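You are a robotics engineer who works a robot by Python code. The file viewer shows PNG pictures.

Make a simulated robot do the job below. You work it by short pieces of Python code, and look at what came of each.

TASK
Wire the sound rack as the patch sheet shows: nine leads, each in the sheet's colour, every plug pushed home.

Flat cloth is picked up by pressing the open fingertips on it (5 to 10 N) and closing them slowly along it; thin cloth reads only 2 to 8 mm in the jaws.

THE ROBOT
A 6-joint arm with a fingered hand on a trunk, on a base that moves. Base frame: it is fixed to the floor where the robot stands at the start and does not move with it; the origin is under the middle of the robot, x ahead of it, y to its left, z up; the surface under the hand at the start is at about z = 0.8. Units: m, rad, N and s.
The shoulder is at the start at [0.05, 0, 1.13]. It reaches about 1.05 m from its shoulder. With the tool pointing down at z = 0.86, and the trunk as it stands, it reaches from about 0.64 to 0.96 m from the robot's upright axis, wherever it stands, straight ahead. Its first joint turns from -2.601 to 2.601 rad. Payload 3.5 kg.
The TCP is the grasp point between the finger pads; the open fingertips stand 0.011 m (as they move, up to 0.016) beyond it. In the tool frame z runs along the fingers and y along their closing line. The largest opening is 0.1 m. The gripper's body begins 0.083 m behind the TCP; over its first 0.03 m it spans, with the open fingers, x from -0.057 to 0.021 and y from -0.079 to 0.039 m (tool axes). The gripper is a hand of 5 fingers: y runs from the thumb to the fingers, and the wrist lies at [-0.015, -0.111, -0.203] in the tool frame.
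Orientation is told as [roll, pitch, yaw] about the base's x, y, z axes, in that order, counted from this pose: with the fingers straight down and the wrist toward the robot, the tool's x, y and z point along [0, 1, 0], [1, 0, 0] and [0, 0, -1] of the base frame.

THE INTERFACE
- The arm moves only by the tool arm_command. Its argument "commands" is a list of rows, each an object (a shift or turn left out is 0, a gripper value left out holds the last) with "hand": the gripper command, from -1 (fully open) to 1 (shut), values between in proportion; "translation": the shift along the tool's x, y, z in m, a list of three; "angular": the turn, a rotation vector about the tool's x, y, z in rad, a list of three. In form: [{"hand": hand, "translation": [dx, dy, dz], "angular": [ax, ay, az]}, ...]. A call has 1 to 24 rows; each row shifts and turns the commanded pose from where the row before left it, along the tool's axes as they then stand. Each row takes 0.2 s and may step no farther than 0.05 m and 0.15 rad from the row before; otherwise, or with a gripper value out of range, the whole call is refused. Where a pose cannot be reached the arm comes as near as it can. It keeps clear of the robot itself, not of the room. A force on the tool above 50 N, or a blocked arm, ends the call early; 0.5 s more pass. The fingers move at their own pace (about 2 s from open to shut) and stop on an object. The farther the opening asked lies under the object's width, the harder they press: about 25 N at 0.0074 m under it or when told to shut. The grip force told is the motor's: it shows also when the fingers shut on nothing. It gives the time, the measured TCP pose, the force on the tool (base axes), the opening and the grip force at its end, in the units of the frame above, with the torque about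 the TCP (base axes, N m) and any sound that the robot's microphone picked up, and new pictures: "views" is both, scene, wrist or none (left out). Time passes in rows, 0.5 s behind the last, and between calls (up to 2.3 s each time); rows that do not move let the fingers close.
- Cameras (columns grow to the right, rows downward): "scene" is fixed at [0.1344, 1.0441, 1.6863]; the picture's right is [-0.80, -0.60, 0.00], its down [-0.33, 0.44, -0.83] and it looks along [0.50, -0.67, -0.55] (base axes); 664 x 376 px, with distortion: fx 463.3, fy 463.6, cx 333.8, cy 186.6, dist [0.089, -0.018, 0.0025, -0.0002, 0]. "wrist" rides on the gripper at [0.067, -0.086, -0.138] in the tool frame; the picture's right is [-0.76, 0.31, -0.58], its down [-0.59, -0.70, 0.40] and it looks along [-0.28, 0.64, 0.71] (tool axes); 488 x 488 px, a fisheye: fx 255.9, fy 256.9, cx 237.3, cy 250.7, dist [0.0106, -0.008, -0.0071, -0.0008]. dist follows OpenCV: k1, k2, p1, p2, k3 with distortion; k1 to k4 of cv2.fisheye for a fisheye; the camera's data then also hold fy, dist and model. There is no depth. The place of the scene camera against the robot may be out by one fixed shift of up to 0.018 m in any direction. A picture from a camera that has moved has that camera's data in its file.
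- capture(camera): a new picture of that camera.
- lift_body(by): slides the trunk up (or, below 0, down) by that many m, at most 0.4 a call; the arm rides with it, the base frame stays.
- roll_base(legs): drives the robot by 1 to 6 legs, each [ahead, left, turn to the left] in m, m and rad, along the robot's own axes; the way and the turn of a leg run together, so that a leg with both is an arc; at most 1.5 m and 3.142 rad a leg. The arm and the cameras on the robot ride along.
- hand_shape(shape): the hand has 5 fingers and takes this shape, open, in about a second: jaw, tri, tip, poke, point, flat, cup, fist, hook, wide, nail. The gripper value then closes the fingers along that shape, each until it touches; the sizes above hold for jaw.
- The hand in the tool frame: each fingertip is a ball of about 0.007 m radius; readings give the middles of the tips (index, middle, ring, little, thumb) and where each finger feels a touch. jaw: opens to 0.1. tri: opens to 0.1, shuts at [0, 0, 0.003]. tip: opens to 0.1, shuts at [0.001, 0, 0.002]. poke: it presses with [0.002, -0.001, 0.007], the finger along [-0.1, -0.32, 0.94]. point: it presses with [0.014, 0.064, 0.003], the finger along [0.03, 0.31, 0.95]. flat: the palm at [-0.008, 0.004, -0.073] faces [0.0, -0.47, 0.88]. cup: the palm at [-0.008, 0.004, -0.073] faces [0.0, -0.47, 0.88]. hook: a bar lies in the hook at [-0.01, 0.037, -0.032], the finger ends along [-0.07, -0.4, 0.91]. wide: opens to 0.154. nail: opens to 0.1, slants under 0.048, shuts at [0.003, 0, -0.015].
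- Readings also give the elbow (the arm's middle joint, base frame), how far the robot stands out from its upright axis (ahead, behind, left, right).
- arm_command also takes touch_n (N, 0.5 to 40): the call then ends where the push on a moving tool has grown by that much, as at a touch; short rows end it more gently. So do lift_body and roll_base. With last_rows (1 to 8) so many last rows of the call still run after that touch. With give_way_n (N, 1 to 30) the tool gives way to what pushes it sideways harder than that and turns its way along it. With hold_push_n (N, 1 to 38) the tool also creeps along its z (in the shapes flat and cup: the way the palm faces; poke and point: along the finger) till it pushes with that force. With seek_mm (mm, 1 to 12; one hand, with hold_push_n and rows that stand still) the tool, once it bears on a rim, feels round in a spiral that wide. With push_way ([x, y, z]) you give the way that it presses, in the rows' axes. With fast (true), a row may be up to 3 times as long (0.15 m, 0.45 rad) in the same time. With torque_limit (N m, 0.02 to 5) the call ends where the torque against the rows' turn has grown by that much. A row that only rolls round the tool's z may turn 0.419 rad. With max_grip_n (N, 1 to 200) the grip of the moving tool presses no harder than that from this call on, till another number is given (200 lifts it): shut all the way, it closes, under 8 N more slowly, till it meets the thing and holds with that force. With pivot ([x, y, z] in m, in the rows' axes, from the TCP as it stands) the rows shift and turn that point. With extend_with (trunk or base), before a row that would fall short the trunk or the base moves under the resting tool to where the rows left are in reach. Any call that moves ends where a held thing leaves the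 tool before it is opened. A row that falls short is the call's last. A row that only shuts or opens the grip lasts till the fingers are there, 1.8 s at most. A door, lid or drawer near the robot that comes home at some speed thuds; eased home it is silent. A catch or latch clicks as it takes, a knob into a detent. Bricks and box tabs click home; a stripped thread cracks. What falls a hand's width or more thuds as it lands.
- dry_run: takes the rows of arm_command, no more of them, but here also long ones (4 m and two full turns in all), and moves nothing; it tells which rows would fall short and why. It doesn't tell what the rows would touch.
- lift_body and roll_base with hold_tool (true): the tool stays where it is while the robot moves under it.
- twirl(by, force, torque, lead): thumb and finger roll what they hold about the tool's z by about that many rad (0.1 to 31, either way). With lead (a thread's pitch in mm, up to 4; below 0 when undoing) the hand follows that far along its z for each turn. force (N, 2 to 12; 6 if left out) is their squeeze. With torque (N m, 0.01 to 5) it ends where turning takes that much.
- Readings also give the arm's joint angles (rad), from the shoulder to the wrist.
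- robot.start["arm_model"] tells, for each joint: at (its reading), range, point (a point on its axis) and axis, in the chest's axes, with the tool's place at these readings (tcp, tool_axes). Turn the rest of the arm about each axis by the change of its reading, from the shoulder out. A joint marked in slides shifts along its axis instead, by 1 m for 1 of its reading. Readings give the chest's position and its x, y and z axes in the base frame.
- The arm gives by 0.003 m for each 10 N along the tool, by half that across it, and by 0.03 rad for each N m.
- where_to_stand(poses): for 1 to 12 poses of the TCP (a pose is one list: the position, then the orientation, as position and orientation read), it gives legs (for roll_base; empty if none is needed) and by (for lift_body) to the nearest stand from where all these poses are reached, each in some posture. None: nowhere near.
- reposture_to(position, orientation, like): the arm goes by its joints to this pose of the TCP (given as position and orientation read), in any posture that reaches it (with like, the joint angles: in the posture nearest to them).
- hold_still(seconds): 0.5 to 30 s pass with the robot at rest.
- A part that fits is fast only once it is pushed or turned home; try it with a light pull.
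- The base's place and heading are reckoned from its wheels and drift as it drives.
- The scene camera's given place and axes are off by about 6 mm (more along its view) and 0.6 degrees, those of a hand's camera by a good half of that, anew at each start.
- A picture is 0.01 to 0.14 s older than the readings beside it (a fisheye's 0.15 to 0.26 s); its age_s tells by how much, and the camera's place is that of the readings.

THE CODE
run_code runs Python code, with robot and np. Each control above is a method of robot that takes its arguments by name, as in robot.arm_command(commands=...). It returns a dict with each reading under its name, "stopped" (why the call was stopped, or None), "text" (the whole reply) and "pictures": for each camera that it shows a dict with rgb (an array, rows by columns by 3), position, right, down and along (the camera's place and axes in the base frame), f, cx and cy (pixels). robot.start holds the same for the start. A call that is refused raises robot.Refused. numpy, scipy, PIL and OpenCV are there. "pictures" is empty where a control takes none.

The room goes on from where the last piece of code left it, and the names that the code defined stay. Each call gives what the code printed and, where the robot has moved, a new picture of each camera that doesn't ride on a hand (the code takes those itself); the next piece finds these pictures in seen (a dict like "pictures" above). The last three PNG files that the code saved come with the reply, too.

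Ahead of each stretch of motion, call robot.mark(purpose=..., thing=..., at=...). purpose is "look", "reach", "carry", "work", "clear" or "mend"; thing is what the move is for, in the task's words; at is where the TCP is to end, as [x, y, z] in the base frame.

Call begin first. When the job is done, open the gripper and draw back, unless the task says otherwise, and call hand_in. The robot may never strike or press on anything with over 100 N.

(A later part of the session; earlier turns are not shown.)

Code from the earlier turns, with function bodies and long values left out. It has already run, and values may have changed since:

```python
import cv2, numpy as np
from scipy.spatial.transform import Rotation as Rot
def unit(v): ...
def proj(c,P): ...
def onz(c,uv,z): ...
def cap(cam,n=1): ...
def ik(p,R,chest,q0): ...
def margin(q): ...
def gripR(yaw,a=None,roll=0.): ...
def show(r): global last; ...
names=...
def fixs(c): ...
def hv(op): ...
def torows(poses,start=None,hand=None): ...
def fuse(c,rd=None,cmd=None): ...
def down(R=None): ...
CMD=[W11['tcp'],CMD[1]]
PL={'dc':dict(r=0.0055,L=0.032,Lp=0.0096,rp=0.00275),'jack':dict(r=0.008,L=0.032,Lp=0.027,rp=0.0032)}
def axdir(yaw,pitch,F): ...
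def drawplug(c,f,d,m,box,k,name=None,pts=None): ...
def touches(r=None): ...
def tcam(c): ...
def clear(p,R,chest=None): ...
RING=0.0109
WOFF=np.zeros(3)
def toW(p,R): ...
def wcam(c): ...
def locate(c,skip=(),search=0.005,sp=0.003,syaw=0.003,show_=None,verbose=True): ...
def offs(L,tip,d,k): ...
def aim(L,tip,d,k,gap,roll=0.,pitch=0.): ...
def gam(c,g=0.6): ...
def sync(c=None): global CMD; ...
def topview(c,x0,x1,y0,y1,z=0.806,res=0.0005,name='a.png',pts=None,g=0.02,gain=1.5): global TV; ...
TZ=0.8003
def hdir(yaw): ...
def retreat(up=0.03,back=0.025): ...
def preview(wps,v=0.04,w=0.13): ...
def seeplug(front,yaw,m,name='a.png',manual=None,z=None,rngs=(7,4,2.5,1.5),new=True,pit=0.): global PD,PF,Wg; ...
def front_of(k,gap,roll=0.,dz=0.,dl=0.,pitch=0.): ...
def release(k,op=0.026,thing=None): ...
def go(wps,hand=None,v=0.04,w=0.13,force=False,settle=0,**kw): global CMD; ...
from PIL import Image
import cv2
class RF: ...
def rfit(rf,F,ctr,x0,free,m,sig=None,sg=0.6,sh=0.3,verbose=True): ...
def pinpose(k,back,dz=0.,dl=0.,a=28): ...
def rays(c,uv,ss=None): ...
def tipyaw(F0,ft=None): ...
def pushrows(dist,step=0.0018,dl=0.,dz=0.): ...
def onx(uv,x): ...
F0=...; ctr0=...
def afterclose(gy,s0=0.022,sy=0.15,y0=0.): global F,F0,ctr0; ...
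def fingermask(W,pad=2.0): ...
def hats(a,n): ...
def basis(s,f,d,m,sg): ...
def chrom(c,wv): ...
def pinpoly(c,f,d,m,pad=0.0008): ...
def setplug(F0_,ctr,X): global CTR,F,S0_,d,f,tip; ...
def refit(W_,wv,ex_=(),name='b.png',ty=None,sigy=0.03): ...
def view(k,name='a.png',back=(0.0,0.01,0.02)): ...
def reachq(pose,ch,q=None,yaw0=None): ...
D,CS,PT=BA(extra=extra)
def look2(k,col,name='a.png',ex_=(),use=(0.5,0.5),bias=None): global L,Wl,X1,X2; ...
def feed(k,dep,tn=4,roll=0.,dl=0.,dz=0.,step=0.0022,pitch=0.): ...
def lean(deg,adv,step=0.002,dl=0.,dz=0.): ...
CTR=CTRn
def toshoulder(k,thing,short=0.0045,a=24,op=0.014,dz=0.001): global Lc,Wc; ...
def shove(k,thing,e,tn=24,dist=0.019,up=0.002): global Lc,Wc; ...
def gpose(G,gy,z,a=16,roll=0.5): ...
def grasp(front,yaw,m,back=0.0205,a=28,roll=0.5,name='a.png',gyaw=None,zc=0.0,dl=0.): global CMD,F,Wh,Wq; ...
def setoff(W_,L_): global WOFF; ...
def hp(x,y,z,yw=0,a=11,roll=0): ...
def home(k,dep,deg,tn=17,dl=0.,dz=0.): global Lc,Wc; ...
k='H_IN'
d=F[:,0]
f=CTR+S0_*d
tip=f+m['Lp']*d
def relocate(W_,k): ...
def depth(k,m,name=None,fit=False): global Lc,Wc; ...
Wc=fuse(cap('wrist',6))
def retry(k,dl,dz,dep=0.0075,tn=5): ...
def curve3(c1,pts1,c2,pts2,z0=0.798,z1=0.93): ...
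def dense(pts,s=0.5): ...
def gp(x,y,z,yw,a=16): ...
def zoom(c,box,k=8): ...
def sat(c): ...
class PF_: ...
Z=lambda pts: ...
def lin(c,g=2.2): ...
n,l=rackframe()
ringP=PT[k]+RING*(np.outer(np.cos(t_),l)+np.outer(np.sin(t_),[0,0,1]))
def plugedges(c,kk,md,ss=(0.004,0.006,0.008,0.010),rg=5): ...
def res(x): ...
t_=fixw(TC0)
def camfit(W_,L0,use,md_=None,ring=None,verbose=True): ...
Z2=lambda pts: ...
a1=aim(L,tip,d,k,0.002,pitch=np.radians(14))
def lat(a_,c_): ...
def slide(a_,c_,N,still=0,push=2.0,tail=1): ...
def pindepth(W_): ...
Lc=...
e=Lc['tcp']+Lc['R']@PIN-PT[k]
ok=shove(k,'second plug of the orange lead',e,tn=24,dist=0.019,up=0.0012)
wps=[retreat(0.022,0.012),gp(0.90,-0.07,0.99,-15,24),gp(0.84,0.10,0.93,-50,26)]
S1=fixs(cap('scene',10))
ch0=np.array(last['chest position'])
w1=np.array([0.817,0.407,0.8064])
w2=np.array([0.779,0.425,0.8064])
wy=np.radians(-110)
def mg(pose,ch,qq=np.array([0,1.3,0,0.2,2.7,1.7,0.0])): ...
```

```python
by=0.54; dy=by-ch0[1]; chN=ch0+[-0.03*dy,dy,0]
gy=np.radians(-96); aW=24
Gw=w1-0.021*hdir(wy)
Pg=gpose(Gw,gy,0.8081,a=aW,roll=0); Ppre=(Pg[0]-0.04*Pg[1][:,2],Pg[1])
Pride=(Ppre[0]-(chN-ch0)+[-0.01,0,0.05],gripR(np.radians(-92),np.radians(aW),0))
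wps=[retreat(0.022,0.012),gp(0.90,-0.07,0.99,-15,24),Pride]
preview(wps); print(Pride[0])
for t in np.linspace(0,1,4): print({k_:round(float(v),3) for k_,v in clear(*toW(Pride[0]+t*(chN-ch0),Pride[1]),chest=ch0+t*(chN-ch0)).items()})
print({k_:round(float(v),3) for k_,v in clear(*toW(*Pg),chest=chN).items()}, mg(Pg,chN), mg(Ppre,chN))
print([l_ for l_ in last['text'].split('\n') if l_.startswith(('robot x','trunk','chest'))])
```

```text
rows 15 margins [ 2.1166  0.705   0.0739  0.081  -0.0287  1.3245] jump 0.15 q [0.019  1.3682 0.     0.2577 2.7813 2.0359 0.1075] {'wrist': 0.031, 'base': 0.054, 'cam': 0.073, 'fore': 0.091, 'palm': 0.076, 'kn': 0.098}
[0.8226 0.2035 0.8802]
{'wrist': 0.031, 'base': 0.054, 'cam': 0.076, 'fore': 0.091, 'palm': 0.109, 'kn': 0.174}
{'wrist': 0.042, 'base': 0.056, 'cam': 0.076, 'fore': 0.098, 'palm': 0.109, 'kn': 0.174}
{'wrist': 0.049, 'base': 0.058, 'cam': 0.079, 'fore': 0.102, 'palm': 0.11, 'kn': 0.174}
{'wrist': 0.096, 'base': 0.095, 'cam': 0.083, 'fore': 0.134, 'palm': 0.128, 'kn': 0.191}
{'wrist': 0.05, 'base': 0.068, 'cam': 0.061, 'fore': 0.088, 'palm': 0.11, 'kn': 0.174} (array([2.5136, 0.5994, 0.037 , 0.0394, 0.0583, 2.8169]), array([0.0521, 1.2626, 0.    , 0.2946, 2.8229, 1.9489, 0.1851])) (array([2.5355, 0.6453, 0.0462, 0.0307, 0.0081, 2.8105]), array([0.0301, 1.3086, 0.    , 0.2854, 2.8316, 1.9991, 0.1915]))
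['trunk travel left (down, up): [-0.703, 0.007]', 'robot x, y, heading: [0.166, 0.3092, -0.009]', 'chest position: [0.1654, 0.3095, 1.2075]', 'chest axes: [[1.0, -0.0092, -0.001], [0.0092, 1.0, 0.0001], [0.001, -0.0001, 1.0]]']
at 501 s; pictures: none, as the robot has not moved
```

```python
Ppre=(Pg[0]-0.032*Pg[1][:,2],Pg[1])
Pride=(Ppre[0]-(chN-ch0)+[-0.03,0,0.055],gripR(np.radians(-75),np.radians(aW),0))
wps=[retreat(0.022,0.012),gp(0.90,-0.07,0.99,-15,24),Pride]
preview(wps)
robot.mark(purpose='reach',thing='first plug of the white lead',at=[float(x) for x in Ppre[0]])
go(wps,hand=hv(0.023))
h=last['robot x, y, heading'][2]; dv=Rot.from_euler('z',-h).apply(chN-ch0)
r=show(robot.roll_base(legs=[[float(dv[0]),float(dv[1]),0.0]])); W1=sync()
print(last['robot x, y, heading'])
W1=fuse(cap('wrist',3)); Image.fromarray(np.clip(gam(W1,0.7)['rgb'],0,255).astype(np.uint8)).resize((976,976),Image.LANCZOS).save('a.png')
```

```text
rows 13 margins [2.1167 0.6864 0.0815 0.2307 0.0955 1.3249] jump 0.15 q [-0.0186  1.3496  0.      0.207   2.6316  1.9116 -0.1337] {'wrist': 0.074, 'base': 0.098, 'cam': 0.084, 'fore': 0.138, 'palm': 0.075, 'kn': 0.096}
t 503.6 stop: None | p [0.802, 0.2004, 0.8783] o [0.42, 0.0, -2.878] F [0.0, 1.0, 0.5] T [0.0, 0.01, 0.0] open 0.0227 grip 0.1 
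   q [-0.028, 1.349, 0.0, 0.204, 2.63, 1.908, -0.133] chest [0.1653, 0.3115, 1.2095]
   >> joints allow a turn about the tool's z of: [0.349, -2.618]
t 505.4 stop: None | p [0.7954, 0.4244, 0.8784] o [0.417, 0.002, -2.881] F [-0.3, -0.5, -0.2] T [0.03, 0.0, 0.01] open 0.0227 grip 0.1 
   q [-0.026, 1.351, 0.0, 0.204, 2.632, 1.908, -0.136] chest [0.1594, 0.5364, 1.2078]
[0.1575, 0.5368, -0.013]
at 505 s; pictures: scene, a.png
```

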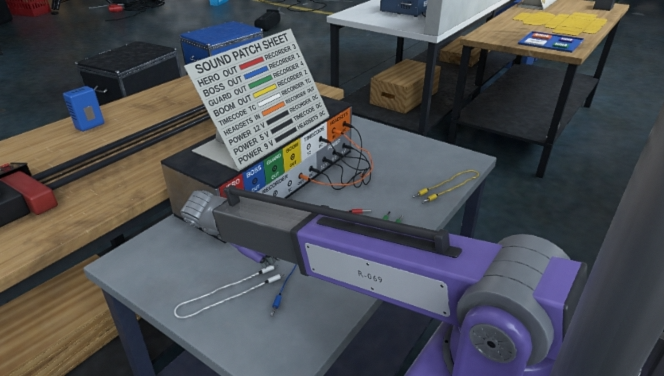

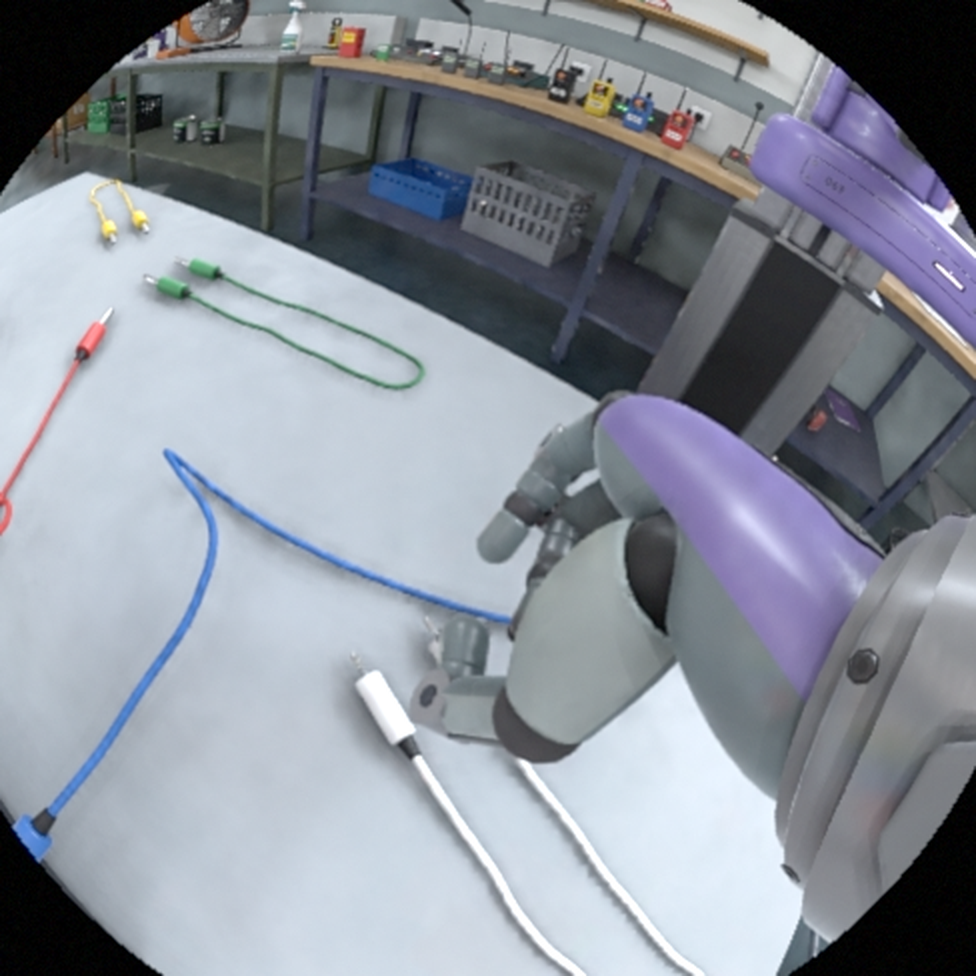

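```python
m=PL['mini']; k='R_TC'
c=wcam(W1); print(onz(c,(180.5,338),TZ+0.0061),onz(c,(200,368),TZ+0.0061), proj(c,[w1]))
f0=onz(c,(182.5,338.5),TZ+0.0061)
front,yaw=seeplug(f0,wy,m,rngs=(4,2.5,1.5))
```

```text
[[0.8185 0.4059 0.8064]] [[0.8298 0.4363 0.8064]] [[182.4343 337.5178]]
Traceback (most recent call last):
  File "code227", line 4, in <module>
    front,yaw=seeplug(f0,wy,m,rngs=(4,2.5,1.5))
              ~~~~~~~^^^^^^^^^^^^^^^^^^^^^^^^^^
  File "code35", line 15, in seeplug
    ctr=np.r_[(front-0.015*hdir(yaw))[:2],z]; ss=np.linspace(0.002,m['L']-0.003,12)
        ~~~~~^^^^^^^^^^^^^^^^^^^^^^^^^^^^^^^
ValueError: all the input arrays must have same number of dimensions, but the array at index 0 has 2 dimension(s) and the array at index 1 has 1 dimension(s)
at 505 s; pictures: none, as the robot has not moved
```

```python
front,yaw=seeplug(f0[0],wy,m,rngs=(4,2.5,1.5))
```

```text
fit: front 14.5 mm ahead, off left/up 0.1 -0.0 mm, yaw -2.0 pitch 0.0 deg, rms 0.00 px
front [0.8175 0.4082 0.8064] yaw -112.0 box 132 306
at 505 s; pictures: a.png
```

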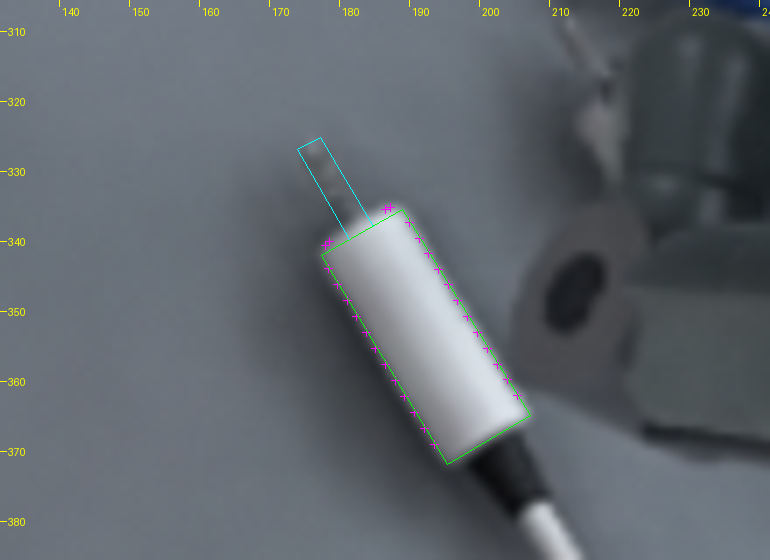

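```python
chN=np.array(last['chest position'])
for a_,g_ in ((22,-95),(22,-96),(23,-96),(23,-97),(24,-98)):
    P_=gpose(front-0.022*hdir(yaw),np.radians(g_),0.8081,a=a_,roll=0); print(a_,g_,mg(P_,chN)[0].round(3),mg((P_[0]+[0,0,0.025],P_[1]),chN)[0].round(3))
gy=np.radians(-96); aW=22.5
Pg=gpose(front-0.022*hdir(yaw),gy,0.8081,a=aW,roll=0); Ppre=(Pg[0]+[0,0,0.026]-0.006*hdir(gy),Pg[1])
go([Ppre],v=0.025,w=0.1,settle=2)
front,yaw=seeplug(front,yaw,m,rngs=(4,2.5,1.5))
```

```text
22 -95 [2.516 0.602 0.039 0.02  0.065 2.843] [2.516 0.634 0.046 0.024 0.035 2.853]
22 -96 [2.513 0.603 0.038 0.011 0.06  2.828] [2.513 0.634 0.045 0.014 0.03  2.838]
23 -96 [2.517 0.601 0.037 0.022 0.058 2.819] [2.517 0.632 0.044 0.026 0.029 2.829]
23 -97 [2.514 0.602 0.036 0.013 0.054 2.805] [2.514 0.633 0.043 0.017 0.024 2.814]
24 -98 [2.515 0.6   0.034 0.015 0.047 2.781] [2.515 0.631 0.041 0.019 0.017 2.791]
t 506.9 stop: None | p [0.8259, 0.427, 0.8212] o [0.396, 0.004, 3.036] F [0.2, 0.7, -0.2] T [0.0, 0.0, -0.01] open 0.0227 grip 0.0 
   q [0.026, 1.3, 0.0, 0.284, 2.848, 1.979, 0.182] chest [0.1596, 0.5368, 1.2078]
   >> mean force: [-0.23, 0.05, 0.25]
   >> joints allow a turn about the tool's z of: [0.0, -3.142]
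fit: front 12.8 mm ahead, off left/up -0.9 0.0 mm, yaw -0.2 pitch -0.0 deg, rms 0.25 px
front [0.8175 0.4107 0.8064] yaw -112.2 box 154 256
at 507 s; pictures: scene, a.png
```

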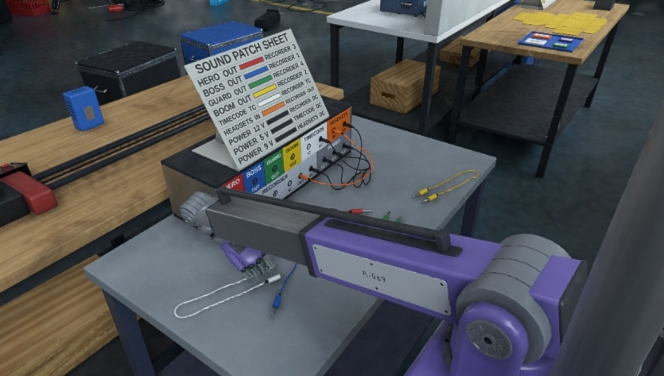

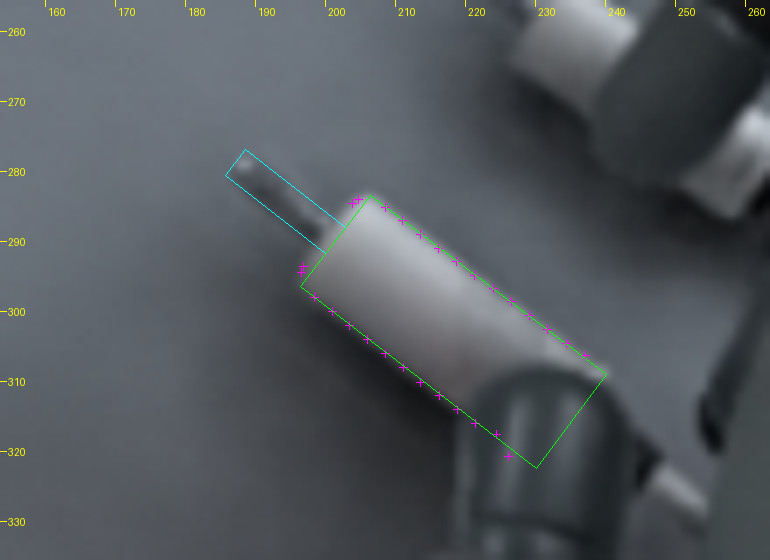

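```python
ok=grasp(front,yaw,m,back=0.0215,a=aW,roll=0,gyaw=gy); print(ok,touches(),last['fingertips'])
if ok: afterclose(gy,s0=0.0215,y0=-0.1)
```

```text
t 509.0 stop: None | p [0.8253, 0.4233, 0.7955] o [0.396, 0.0, 3.035] F [0.6, 0.8, 1.7] T [0.01, 0.06, -0.04] open 0.0227 grip 0.0 
   q [0.033, 1.269, 0.0, 0.293, 2.848, 1.951, 0.183] chest [0.1595, 0.5369, 1.2079]
   >> touch: [-, [-0.0092, 0.0326, -0.0259], -, -, -]
   >> joints allow a turn about the tool's z of: [0.0, -3.142]
t 511.4 stop: None | p [0.8246, 0.4244, 0.7947] o [0.398, 0.002, 3.035] F [0.6, 0.3, 2.7] T [0.01, 0.02, -0.06] open 0.0059 grip 5.0 
   q [0.031, 1.265, 0.0, 0.293, 2.848, 1.948, 0.185] chest [0.1595, 0.5369, 1.2079]
   >> mean force: [0.54, 0.4, 1.81]
   >> touch: [[0.0041, 0.0061, -0.0136], -, -, -, [0.0024, -0.007, -0.0137]]
   >> joints allow a turn about the tool's z of: [0.0, -3.142]
True [[0.0041, 0.0061, -0.0136], None, None, None, [0.0024, -0.007, -0.0137]] [[0.0047, 0.0097, -0.0154], [-0.0072, -0.0159, -0.0416], [-0.0228, -0.0194, -0.0506], [-0.0312, -0.0176, -0.0589], [0.0026, -0.0129, -0.0147]]
pinch height over axis mm [3.6 2.2]
fit: front 21.8 mm ahead, off left/up 0.1 0.1 mm, yaw -2.0 pitch 0.0 deg, rms 0.14 px
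ctr0 [ 0.0025 -0.0016 -0.0124] yaw in hand -7.7, tip line 4.2
at 511 s; pictures: scene, a.png
```

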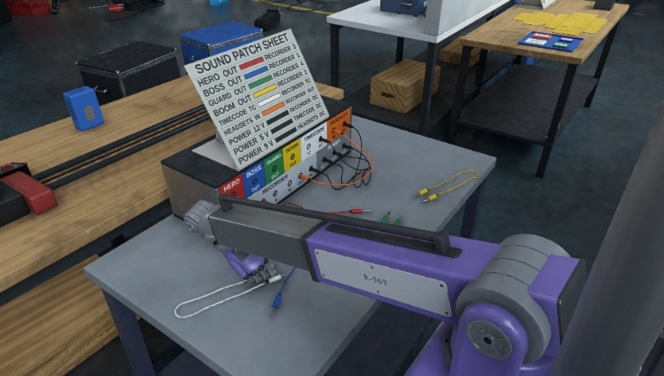

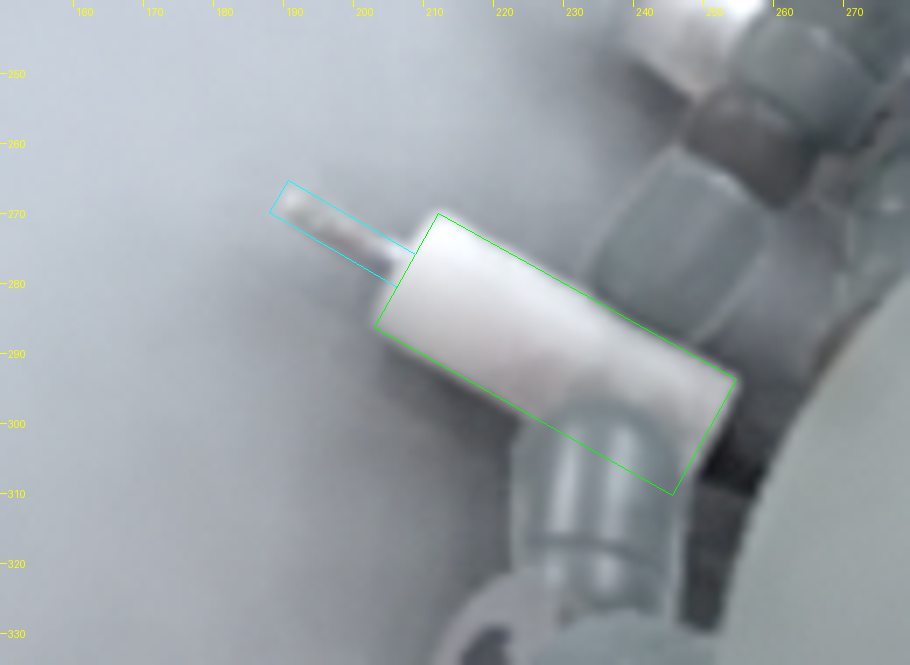

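```python
robot.mark(purpose='carry',thing='first plug of the white lead to RECORDER TC',at=[float(x) for x in front_of(k,0.01)[0]])
show(robot.arm_command(commands=[{'hand':1.0},{}],max_grip_n=11,hold_push_n=3,push_way=down()))
Wq=sync(fuse(cap('wrist',12))); afterclose(gy,s0=0.0215,y0=-0.08); print(last['fingertips'])
```

```text
t 512.1 stop: None | p [0.8246, 0.4244, 0.7946] o [0.396, 0.002, 3.035] F [0.5, 1.1, 2.6] T [0.0, -0.02, 0.01] open 0.0054 grip 10.8 
   q [0.031, 1.267, 0.0, 0.293, 2.848, 1.948, 0.185] chest [0.1595, 0.5369, 1.2079]
   >> mean force: [0.87, -0.2, 2.53]
   >> touch: [[0.0048, 0.0043, -0.0144], -, -, -, [0.0018, -0.0074, -0.0145]]
   >> joints allow a turn about the tool's z of: [0.0, -3.142]
pinch height over axis mm [3.7 3. ]
fit: front 21.7 mm ahead, off left/up 0.3 0.1 mm, yaw -3.0 pitch 0.0 deg, rms 0.15 px
ctr0 [ 0.0024 -0.0013 -0.0125] yaw in hand -7.6, tip line 0.9
[[0.004, 0.0084, -0.0159], [-0.0084, -0.0157, -0.0474], [-0.0231, -0.0184, -0.0544], [-0.0324, -0.0174, -0.0624], [0.0034, -0.0111, -0.0153]]
at 512 s; pictures: scene, a.png
```

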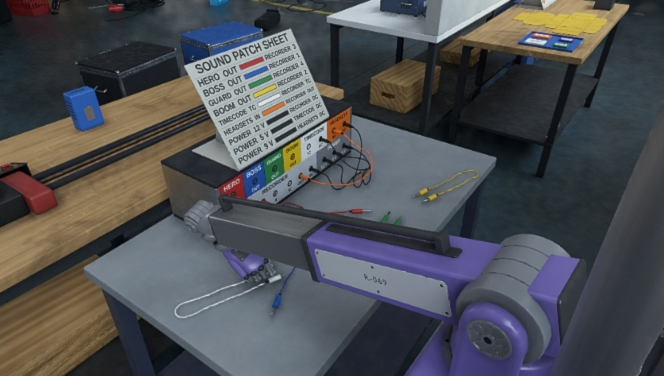

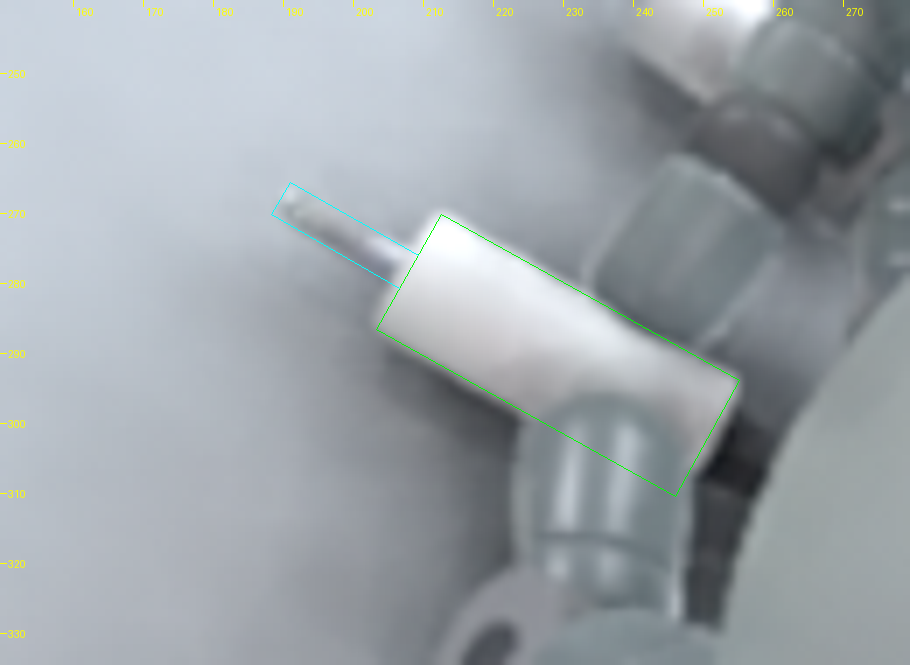

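```python
Xq=np.array([S0_,0,0,np.arctan2(*(F0.T@d)[[1,0]]),0]); 
wps=[hp(0.824,0.425,0.84,-95,aW),hp(0.82,0.36,0.90,-68,aW),hp(0.86,0.21,0.91,-20,aW),front_of(k,0.05,dz=0.012),front_of(k,0.018)]
preview(wps)
go(wps,hand=1.0,settle=2,v=0.035)
Wl=fuse(cap('wrist',8),cmd=CMD[0]); L=locate(Wl,search=0.014,sp=0.012,syaw=0.02); offs(L,tip,d,k)
drawplug(gam(L,0.8),L['tcp']+L['R']@f,L['R']@d,m,(60,150,280,400),4,'a.png',proj(L,[PT[x] for x in names]))
print(last['fingertips'])
```

```text
rows 17 margins [2.0942 0.6227 0.0455 0.0263 0.0426 1.2204] jump 0.18 q [ 0.4618  1.3114  0.      0.253   2.633   0.6949 -1.7661] {'wrist': 0.055, 'base': 0.07, 'cam': 0.038, 'fore': 0.103, 'palm': 0.06, 'kn': 0.078}
t 516.6 stop: None | p [0.9507, 0.1265, 0.8369] o [0.395, 0.004, -1.417] F [-0.7, 0.5, -0.7] T [0.01, 0.01, -0.03] open 0.0038 grip 10.8 
   q [0.447, 1.311, 0.0, 0.253, 2.634, 0.698, -1.763] chest [0.1595, 0.536, 1.2078]
   >> mean force: [0.33, -0.05, 0.0]
   >> touch: [[0.0037, 0.0049, -0.0132], -, -, -, [0.0016, -0.0052, -0.0115]]
   >> joints allow a turn about the tool's z of: [0.873, -0.349]
locate ['GUARD', 'BOOM', 'T_TC', 'R4', 'R_TC'] shift mm [ 0.9  1.2 -0.1] rot deg [0.11 0.04 0.2 ] max res px 0.12
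pin vs R_TC: gap 16.5 left 1.4 up -1.4 mm; axis yaw 0.1 pitch -0.0 deg
[[0.0052, 0.0096, -0.0151], [-0.0076, -0.0159, -0.0493], [-0.0227, -0.0202, -0.0553], [-0.0324, -0.0174, -0.0624], [0.0047, -0.01, -0.015]]
at 517 s; pictures: scene, a.png
```

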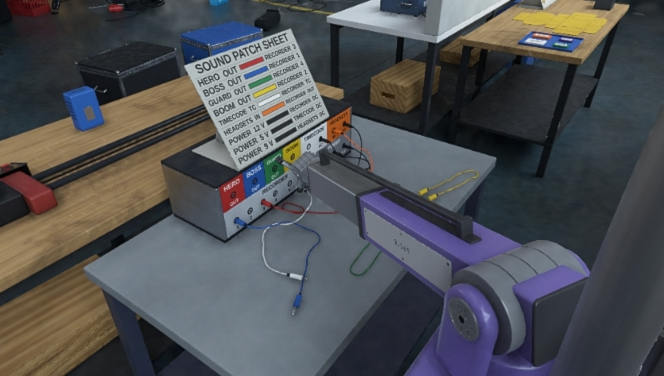

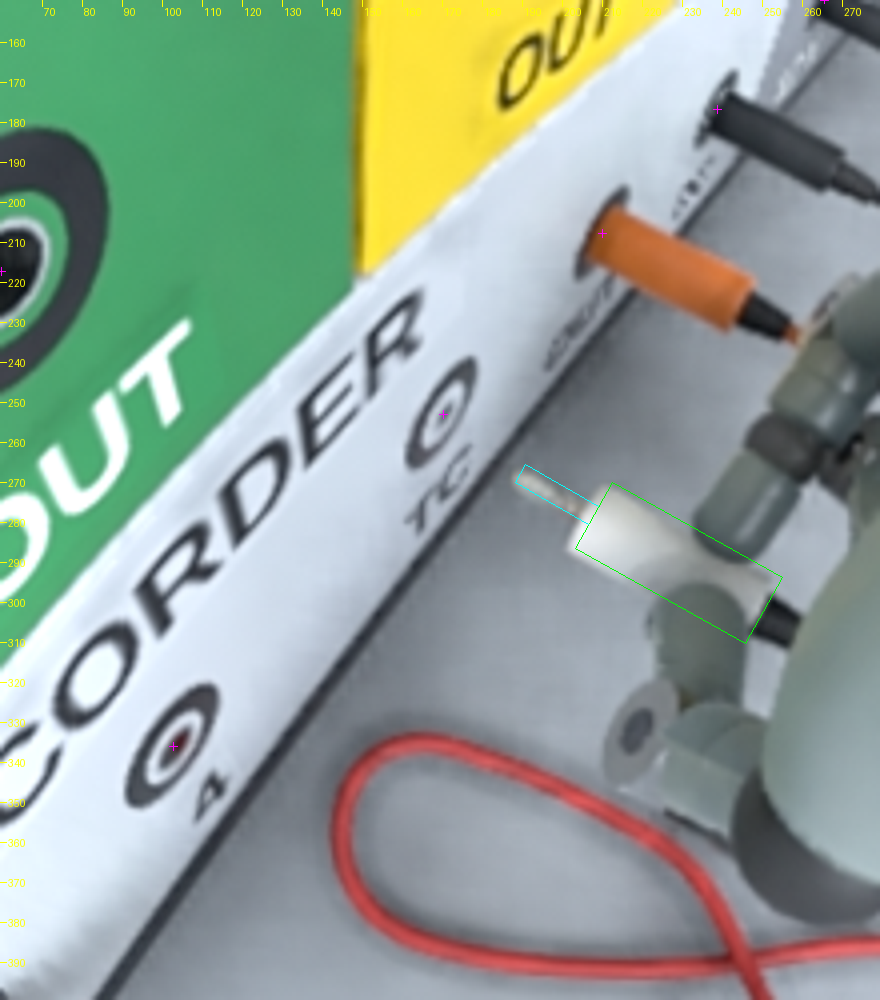

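```python
setoff(Wl,L)
def autopatch(W_,f_,d_,m,rear=True):
    tc=tcam(W_); fm=fingermask(W_,1.8)[:2]
    u0,u1=proj(tc,[f_,f_-m['L']*d_]); t=unit(u1-u0); nn=np.array([-t[1],t[0]]); nn*=np.sign(nn[1]); Lx=np.linalg.norm(u1-u0); w=m['r']/np.linalg.norm(f_-tc['position'])*257; wp=w*m['rp']/m['r']+1.8; wb=w*m.get('rr',0.0037)/m['r']
    Q=lambda a0,a1,b0,b1:[u0+a0*t+b0*nn,u0+a1*t+b0*nn,u0+a1*t+b1*nn,u0+a0*t+b1*nn]
    P=[Q(-4.5,7,-w-3.5,-wp),Q(-4.5,7,wp,w+3.5),Q(7,24,-w-3.5,-w+3.5),Q(7,22,w-3.5,w+3.5)]
    if rear: P+=[Q(Lx-8,Lx+4,-w-3.5,-wb-1.0),Q(Lx-3,Lx+4.5,-wb+1,wb-1),Q(Lx-5,Lx+4,wb+1,w+3.5)]
    return P,fm
def pfit(W_,X0,ch=None,gs=(1.0,2.2),name='b.png',rear=True,ex_=(),sig={1:0.0006,2:0.001},ball=True,drop=(),its=2):
    out=[]
    for g_ in gs:
        X=np.array(X0[:5],float); c=lin(W_,g_) if g_>1 else W_; tc=tcam(c)
        if ch is not None: tc=chrom(tc,ch)
        for it in range(its):
            dd=axdir(X[3],X[4],F0); f_=ctr0+F0@[0,X[1],X[2]]+X[0]*dd; P,fm=autopatch(W_,f_,dd,m,rear); P=[p for i,p in enumerate(P) if i not in drop]
            pf=PF_(tc,m,f_,dd,P); r_=pf.r; mk=np.zeros(r_.valid.shape,np.uint8)
            for poly in list(fm)+list(ex_)+([[(260.5,300),(269,288),(300,270),(300,340),(250,340),(254,316)]] if ball else []): cv2.fillPoly(mk,[np.round(np.array(poly)-r_.box[:2]).astype(np.int32)],1)
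            pf.P=[v&(mk==0) for v in pf.P]; pf.P=[v for v in pf.P if v.sum()>10]
            X_,U_=rfit(pf,F0,ctr0,[X[0],X0[1],X0[2],X[3],X[4]],[0,1,2,3,4,7],m,sig=sig,sg=0.8,sh=0.3,verbose=it==its-1); X=X_[:5]
        T=X[0]+m['Lp']; print('    g',g_,'tip left %.1f up %.1f'%((X[1]+T*X[3])*1e3,(X[2]+T*X[4])*1e3)); out.append(X)
    if name: pf.showfit(*U_,name,6)
    return out
Wl=fuse(cap('wrist',20),cmd=CMD[0]); L=locate(Wl)
print('table'); pfit(Wq,Xq,name=None,sig={1:0.0006,2:0.0003})
print('now'); XS=pfit(Wl,Xq+[0.0005,0,-0.0005,0.03,0])
setplug(F0,ctr0,np.mean(XS,0)); offs(L,tip,d,k); print(np.degrees(tipyaw(F0)))
drawplug(gam(L,0.9),L['tcp']+L['R']@f,L['R']@d,m,(175,250,275,320),11,'a.png')
```

```text
WOFF [0.0019 0.0066 0.0059] dz -5.465453880248994e-05
locate ['GUARD', 'BOOM', 'T_TC', 'R4', 'R_TC'] shift mm [-0.  0. -0.] rot deg [0.11 0.04 0.  ] max res px 0.11
table
s 21.8 left 0.4 up 0.3 yaw -5.8±0.6 pitch 3.4±0.9 r 6.10 L 31.50 sg 0.90 sh 0.30 Lp 14.00 rp 1.75 rms 2.88
    g 1.0 tip left -3.2 up 2.4
s 21.6 left 0.3 up -0.2 yaw -8.4±0.5 pitch -0.5±0.7 r 6.10 L 31.50 sg 0.92 sh 0.30 Lp 14.00 rp 1.75 rms 3.60
    g 2.2 tip left -5.0 up -0.5
now
s 22.7 left 0.0 up -1.6 yaw -5.0±0.7 pitch 2.5±1.1 r 6.10 L 31.50 sg 0.83 sh 0.30 Lp 14.00 rp 1.75 rms 2.48
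    g 1.0 tip left -3.2 up 0.0
s 22.5 left -0.3 up -2.3 yaw -6.9±0.6 pitch -0.2±0.8 r 6.10 L 31.50 sg 0.82 sh 0.30 Lp 14.00 rp 1.75 rms 2.77
    g 2.2 tip left -4.7 up -2.4
pin vs R_TC: gap 15.6 left 2.0 up -2.7 mm; axis yaw 1.7 pitch 1.1 deg
1.2110041920867276
at 517 s; pictures: b.png, a.png
```

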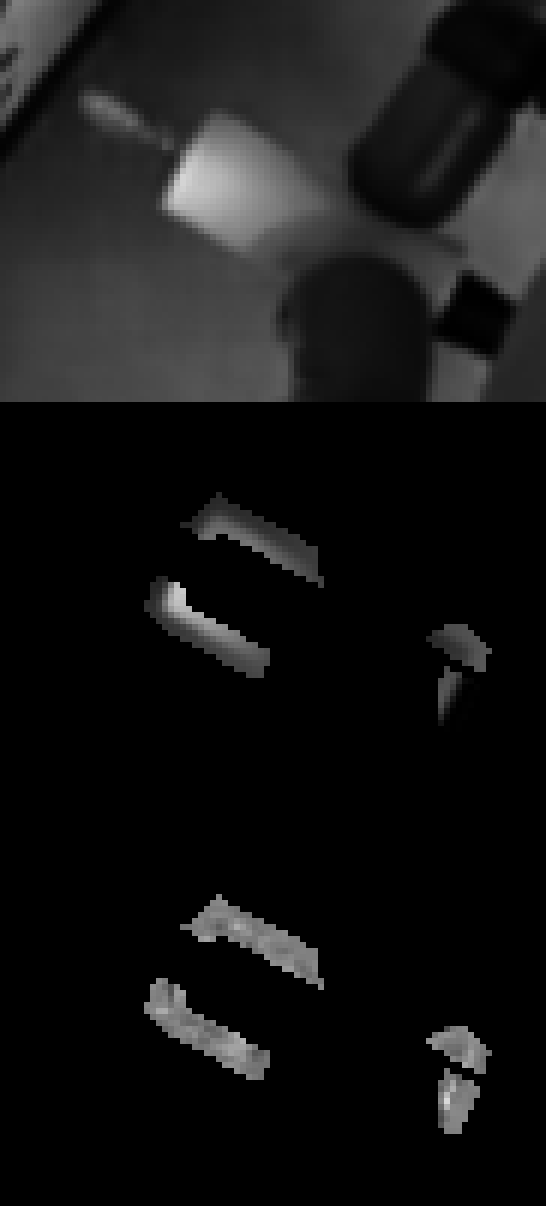

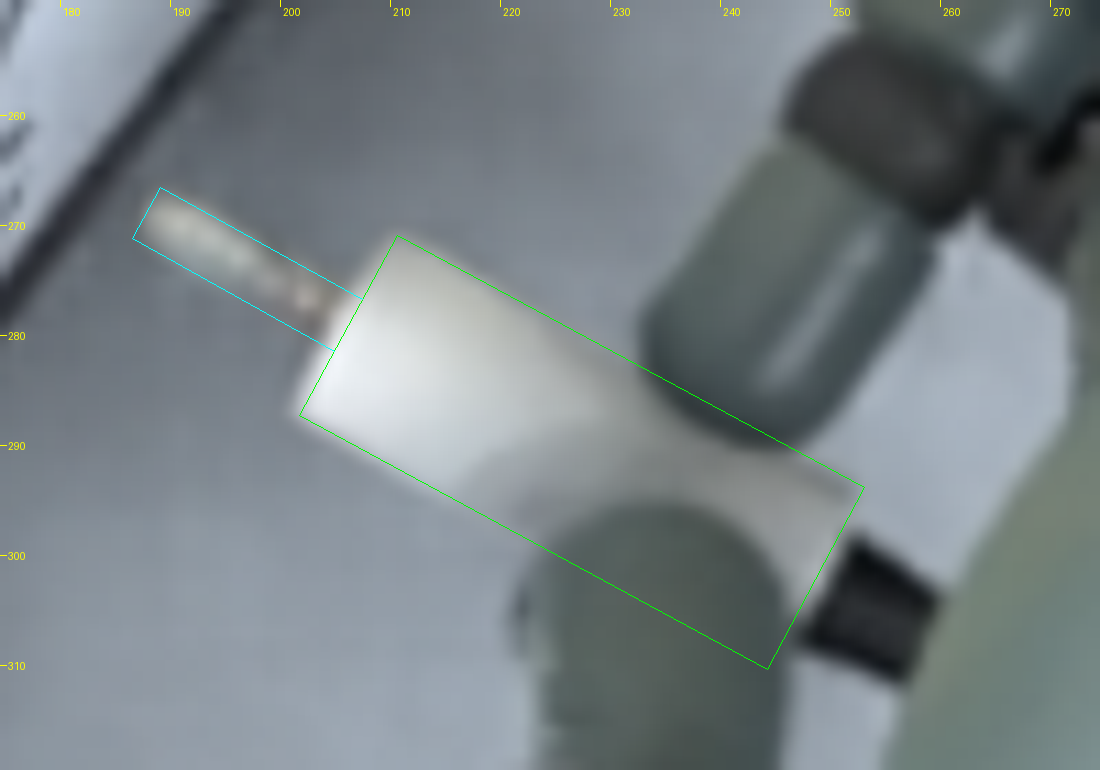

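```python
Xn=XS[1]+[0,0.0001,0.0001,0.006,0.008]; setplug(F0,ctr0,Xn)
robot.mark(purpose='work',thing='first plug of the white lead into RECORDER TC',at=[float(x) for x in front_of(k,-0.014)[0]])
a1=aim(L,tip,d,k,0.0025); a1=(a1[0]+lat(0.0012,0),a1[1]); preview([a1])
go([a1],v=0.005,w=0.04,settle=2)
Wl=fuse(cap('wrist',20),cmd=CMD[0]); L=locate(Wl)
XS=pfit(Wl,Xn,gs=(2.2,),name=None); setplug(F0,ctr0,0.5*(XS[0]+[0,0.0001,0.0001,0.006,0.008])+0.5*Xn); e=offs(L,tip,d,k)
ringP=PT[k]+RING*(np.outer(np.cos(t_:=np.linspace(0,2*np.pi,16,endpoint=False)),l)+np.outer(np.sin(t_),[0,0,1]))
drawplug(gam(L,0.9),L['tcp']+L['R']@f,L['R']@d,m,(165,245,265,320),11,'a.png',proj(L,np.r_[ringP,[PT[k]]]))
```

```text
Traceback (most recent call last):
  File "code234", line 3, in <module>
    a1=aim(L,tip,d,k,0.0025); a1=(a1[0]+lat(0.0012,0),a1[1]); preview([a1])
                                                              ~~~~~~~^^^^^^
  File "code35", line 10, in preview
    poses=plan(wps,v=v,w=w); mm,j,q=check(poses); print('rows',len(poses),'margins',mm,'jump %.2f'%j,'q',q,{k:float(x) for k,x in clearpath([toW(*p) for p in poses[1:]]).items()})
                                                                                                                                  ~~~~~~~~~^^^^^^^^^^^^^^^^^^^^^^^^^^^^^^
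  File "code25", line 17, in clearpath
    cs=[clear(p,R) for p,R in poses]; return {k:round(min(c[k] for c in cs),3) for k in cs[0]}
                                                                                        ~~^^^
IndexError: list index out of range
at 517 s; pictures: none, as the robot has not moved
```

```python
preview([a1],v=0.005,w=0.04)
go([a1],v=0.005,w=0.04,settle=2)
Wl=fuse(cap('wrist',20),cmd=CMD[0]); L=locate(Wl)
XS=pfit(Wl,Xn,gs=(2.2,),name=None); setplug(F0,ctr0,0.5*(XS[0]+[0,0.0001,0.0001,0.006,0.008])+0.5*Xn); e=offs(L,tip,d,k)
t_=np.linspace(0,2*np.pi,16,endpoint=False); ringO=RING*(np.outer(np.cos(t_),l)+np.outer(np.sin(t_),[0,0,1]))
def pic(L_,box=(165,245,265,320),name='a.png',g=0.9): drawplug(gam(L_,g),L_['tcp']+L_['R']@f,L_['R']@d,m,box,int(1100/(box[2]-box[0])),name,proj(L_,np.r_[PT[k]+ringO,[PT[k]]]))
pic(L)
```

```text
rows 4 margins [2.1073 0.6498 0.068  0.2347 1.287  1.2437] jump 0.01 q [ 0.4472  1.3212  0.      0.2636  2.6059  0.7201 -1.7274] {'wrist': 0.092, 'base': 0.073, 'cam': 0.022, 'fore': 0.147, 'palm': 0.046, 'kn': 0.064}
t 518.1 stop: None | p [0.9654, 0.1265, 0.8409] o [0.385, 0.0, -1.429] F [0.3, 0.3, 0.3] T [0.0, -0.03, 0.02] open 0.0036 grip 10.7 
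   q [0.435, 1.321, 0.0, 0.264, 2.615, 0.724, -1.737] chest [0.1595, 0.536, 1.2078]
   >> mean force: [-0.24, 0.35, 0.02]
   >> touch: [[0.0039, 0.0057, -0.0128], -, -, -, [0.0027, -0.005, -0.0103]]
   >> joints allow a turn about the tool's z of: [0.698, -0.349]
locate ['GUARD', 'BOOM', 'T_TC', 'R4', 'R_TC'] shift mm [ 0.2 -0.5 -0.5] rot deg [ 0.13  0.02 -0.05] max res px 0.13
s 22.6 left -0.8 up -3.0 yaw -5.3±0.5 pitch 0.9±0.7 r 6.10 L 31.50 sg 0.81 sh 0.30 Lp 14.00 rp 1.75 rms 2.41
    g 2.2 tip left -4.2 up -2.4
pin vs R_TC: gap 2.1 left 1.0 up 0.3 mm; axis yaw 1.0 pitch 0.2 deg
at 518 s; pictures: scene, a.png
```

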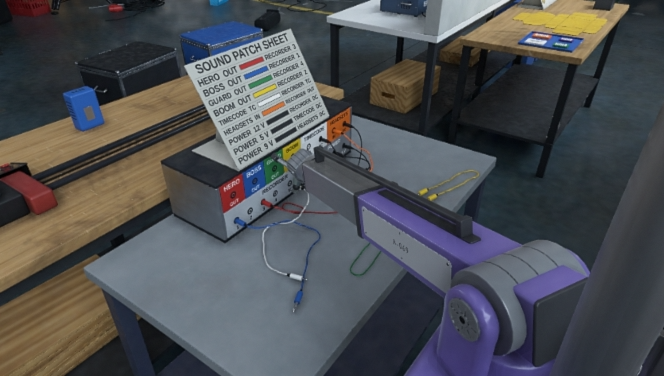

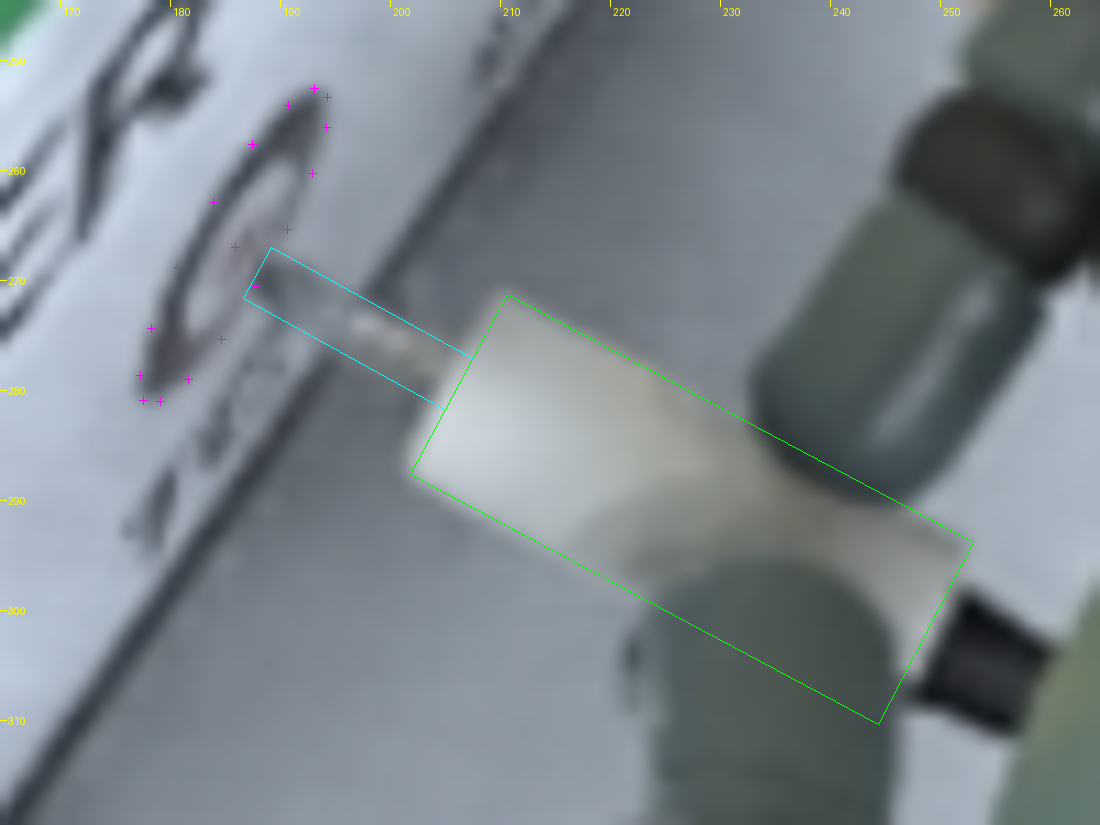

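```python
def feelin(a0,c0,a1,N=3,push=2.5,still=2,tail=3,adv=0.0012):
    R=CMD[1]; no=Rot.from_euler('z',-WOFF[2]).apply(n); T=lambda v:{'translation':[float(x) for x in R.T@v]}
    rows=[T(lat(a0,c0)+0.3*adv*no),T(0.7*adv*no)]+[{}]*still+[T(lat(a1,0)/N)]*N+[{}]*tail
    show(robot.arm_command(commands=rows,hold_push_n=push,push_way=[float(x) for x in R.T@no])); sync()
def after(nn=8,fit=True,**kw):
    global Wc,Lc,Xc
    Wc=fuse(cap('wrist',nn),cmd=CMD[0]); Lc=relocate(Wc,k)
    if fit:
        dd=F0.T@d; X0=np.r_[S0_,(F0.T@(CTR-ctr0))[1:],np.arctan2(dd[1],dd[0]),np.arcsin(dd[2])]
        Xc=pfit(Wc,X0,gs=(2.2,),name=None,**kw)[0]; setplug(F0,ctr0,Xc)
    e=offs(Lc,tip,d,k); pic(Lc); return e@n
feelin(0.0007,-0.0007,-0.0014)
dep=after()
```

```text
t 520.5 stop: None | p [0.9701, 0.1248, 0.8414] o [0.385, 0.0, -1.429] F [-1.8, -0.8, 0.0] T [-0.04, -0.04, -0.02] open 0.0036 grip 11.0 
   q [0.433, 1.323, 0.0, 0.269, 2.615, 0.728, -1.735] chest [0.1593, 0.536, 1.2078]
   >> mean force: [-1.58, -0.19, 0.03]
   >> touch: [[0.0031, 0.0045, -0.0121], -, -, -, [0.0008, -0.0049, -0.0101]]
   >> joints allow a turn about the tool's z of: [0.698, -0.349]
s 22.1 left -0.4 up -2.3 yaw -6.2±0.6 pitch -1.2±0.9 r 6.10 L 31.50 sg 0.79 sh 0.30 Lp 14.00 rp 1.75 rms 6.39
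    g 2.2 tip left -4.3 up -3.0
pin vs R_TC: gap -2.7 left -0.6 up -0.5 mm; axis yaw 0.6 pitch -1.7 deg
at 521 s; pictures: scene, a.png
```

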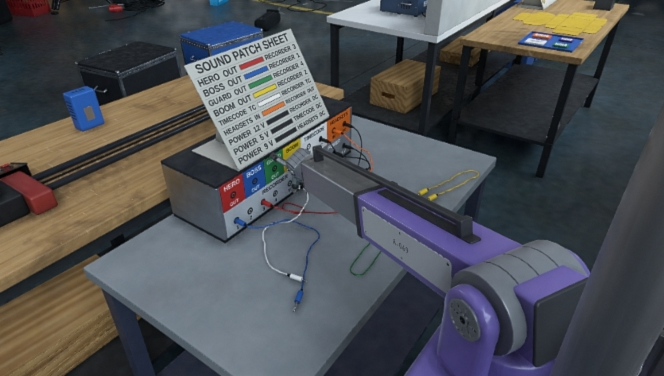

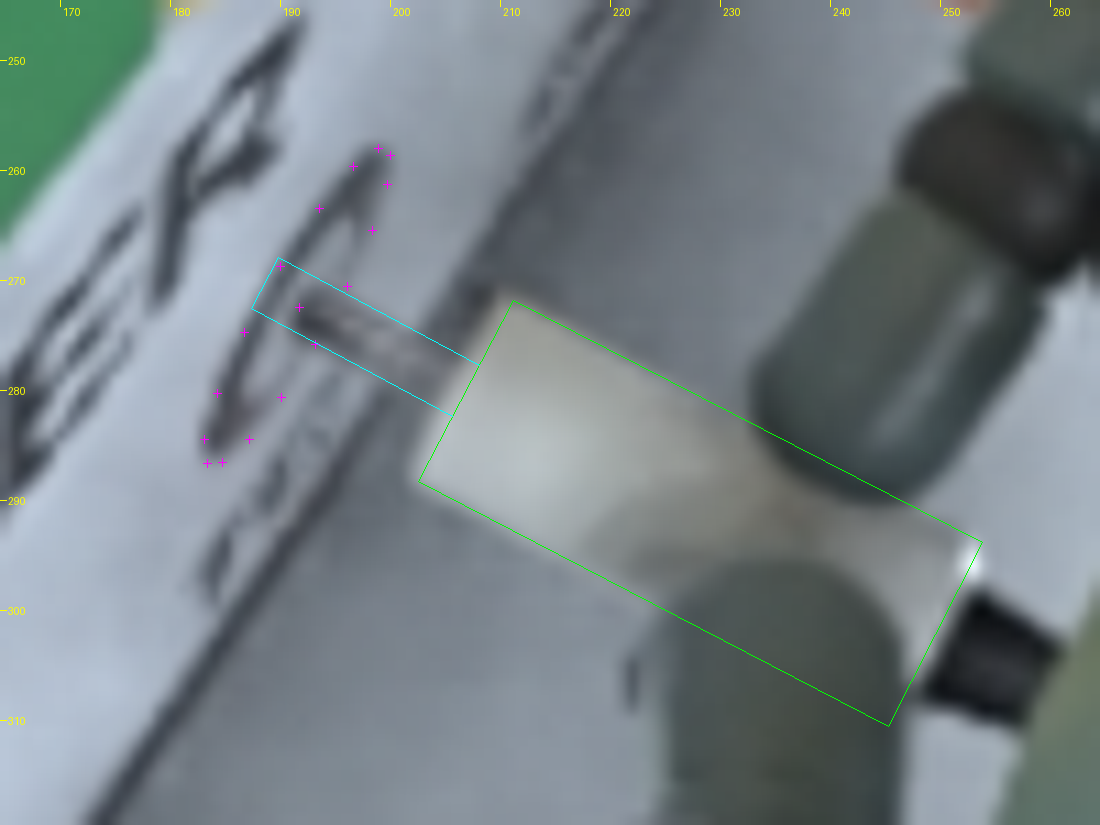

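```python
ps=lean(5,0.0055,step=0.0014)
ps+=[(ps[-1][0]+n*0.0014*i,ps[-1][1]) for i in range(1,5)]
r=show(robot.arm_command(commands=torows(ps,hand=1.0),touch_n=6,max_grip_n=18)); sync()
dep=after()
```

```text
t 522.5 stop: stopped in row 7: the force on the tool changed by as much as was asked; the commanded pose now lies on the row's line, as far along as the tool got | p [0.9749, 0.125, 0.8421] o [0.475, -0.012, -1.431] F [-2.7, 1.5, 0.9] T [0.0, -0.04, -0.04] open 0.0018 grip 17.8 
   q [0.44, 1.307, 0.0, 0.264, 2.606, 0.637, -1.677] chest [0.1592, 0.5361, 1.2078]
   >> touch: [[0.0035, 0.0044, -0.0111], -, -, -, [0.0021, -0.0063, -0.0086]]
   >> joints allow a turn about the tool's z of: [0.873, -0.349]
   >> stopped in row 7: the force on the tool changed by as much as was asked; the commanded pose now lies on the row's line, as far along as the tool got
s 21.3 left -0.0 up -3.1 yaw -4.1±0.9 pitch -2.6±1.4 r 6.10 L 31.50 sg 0.81 sh 0.30 Lp 14.00 rp 1.75 rms 4.32
    g 2.2 tip left -2.5 up -4.7
pin vs R_TC: gap -7.1 left 0.7 up 1.3 mm; axis yaw 2.5 pitch 2.0 deg
at 522 s; pictures: scene, a.png
```

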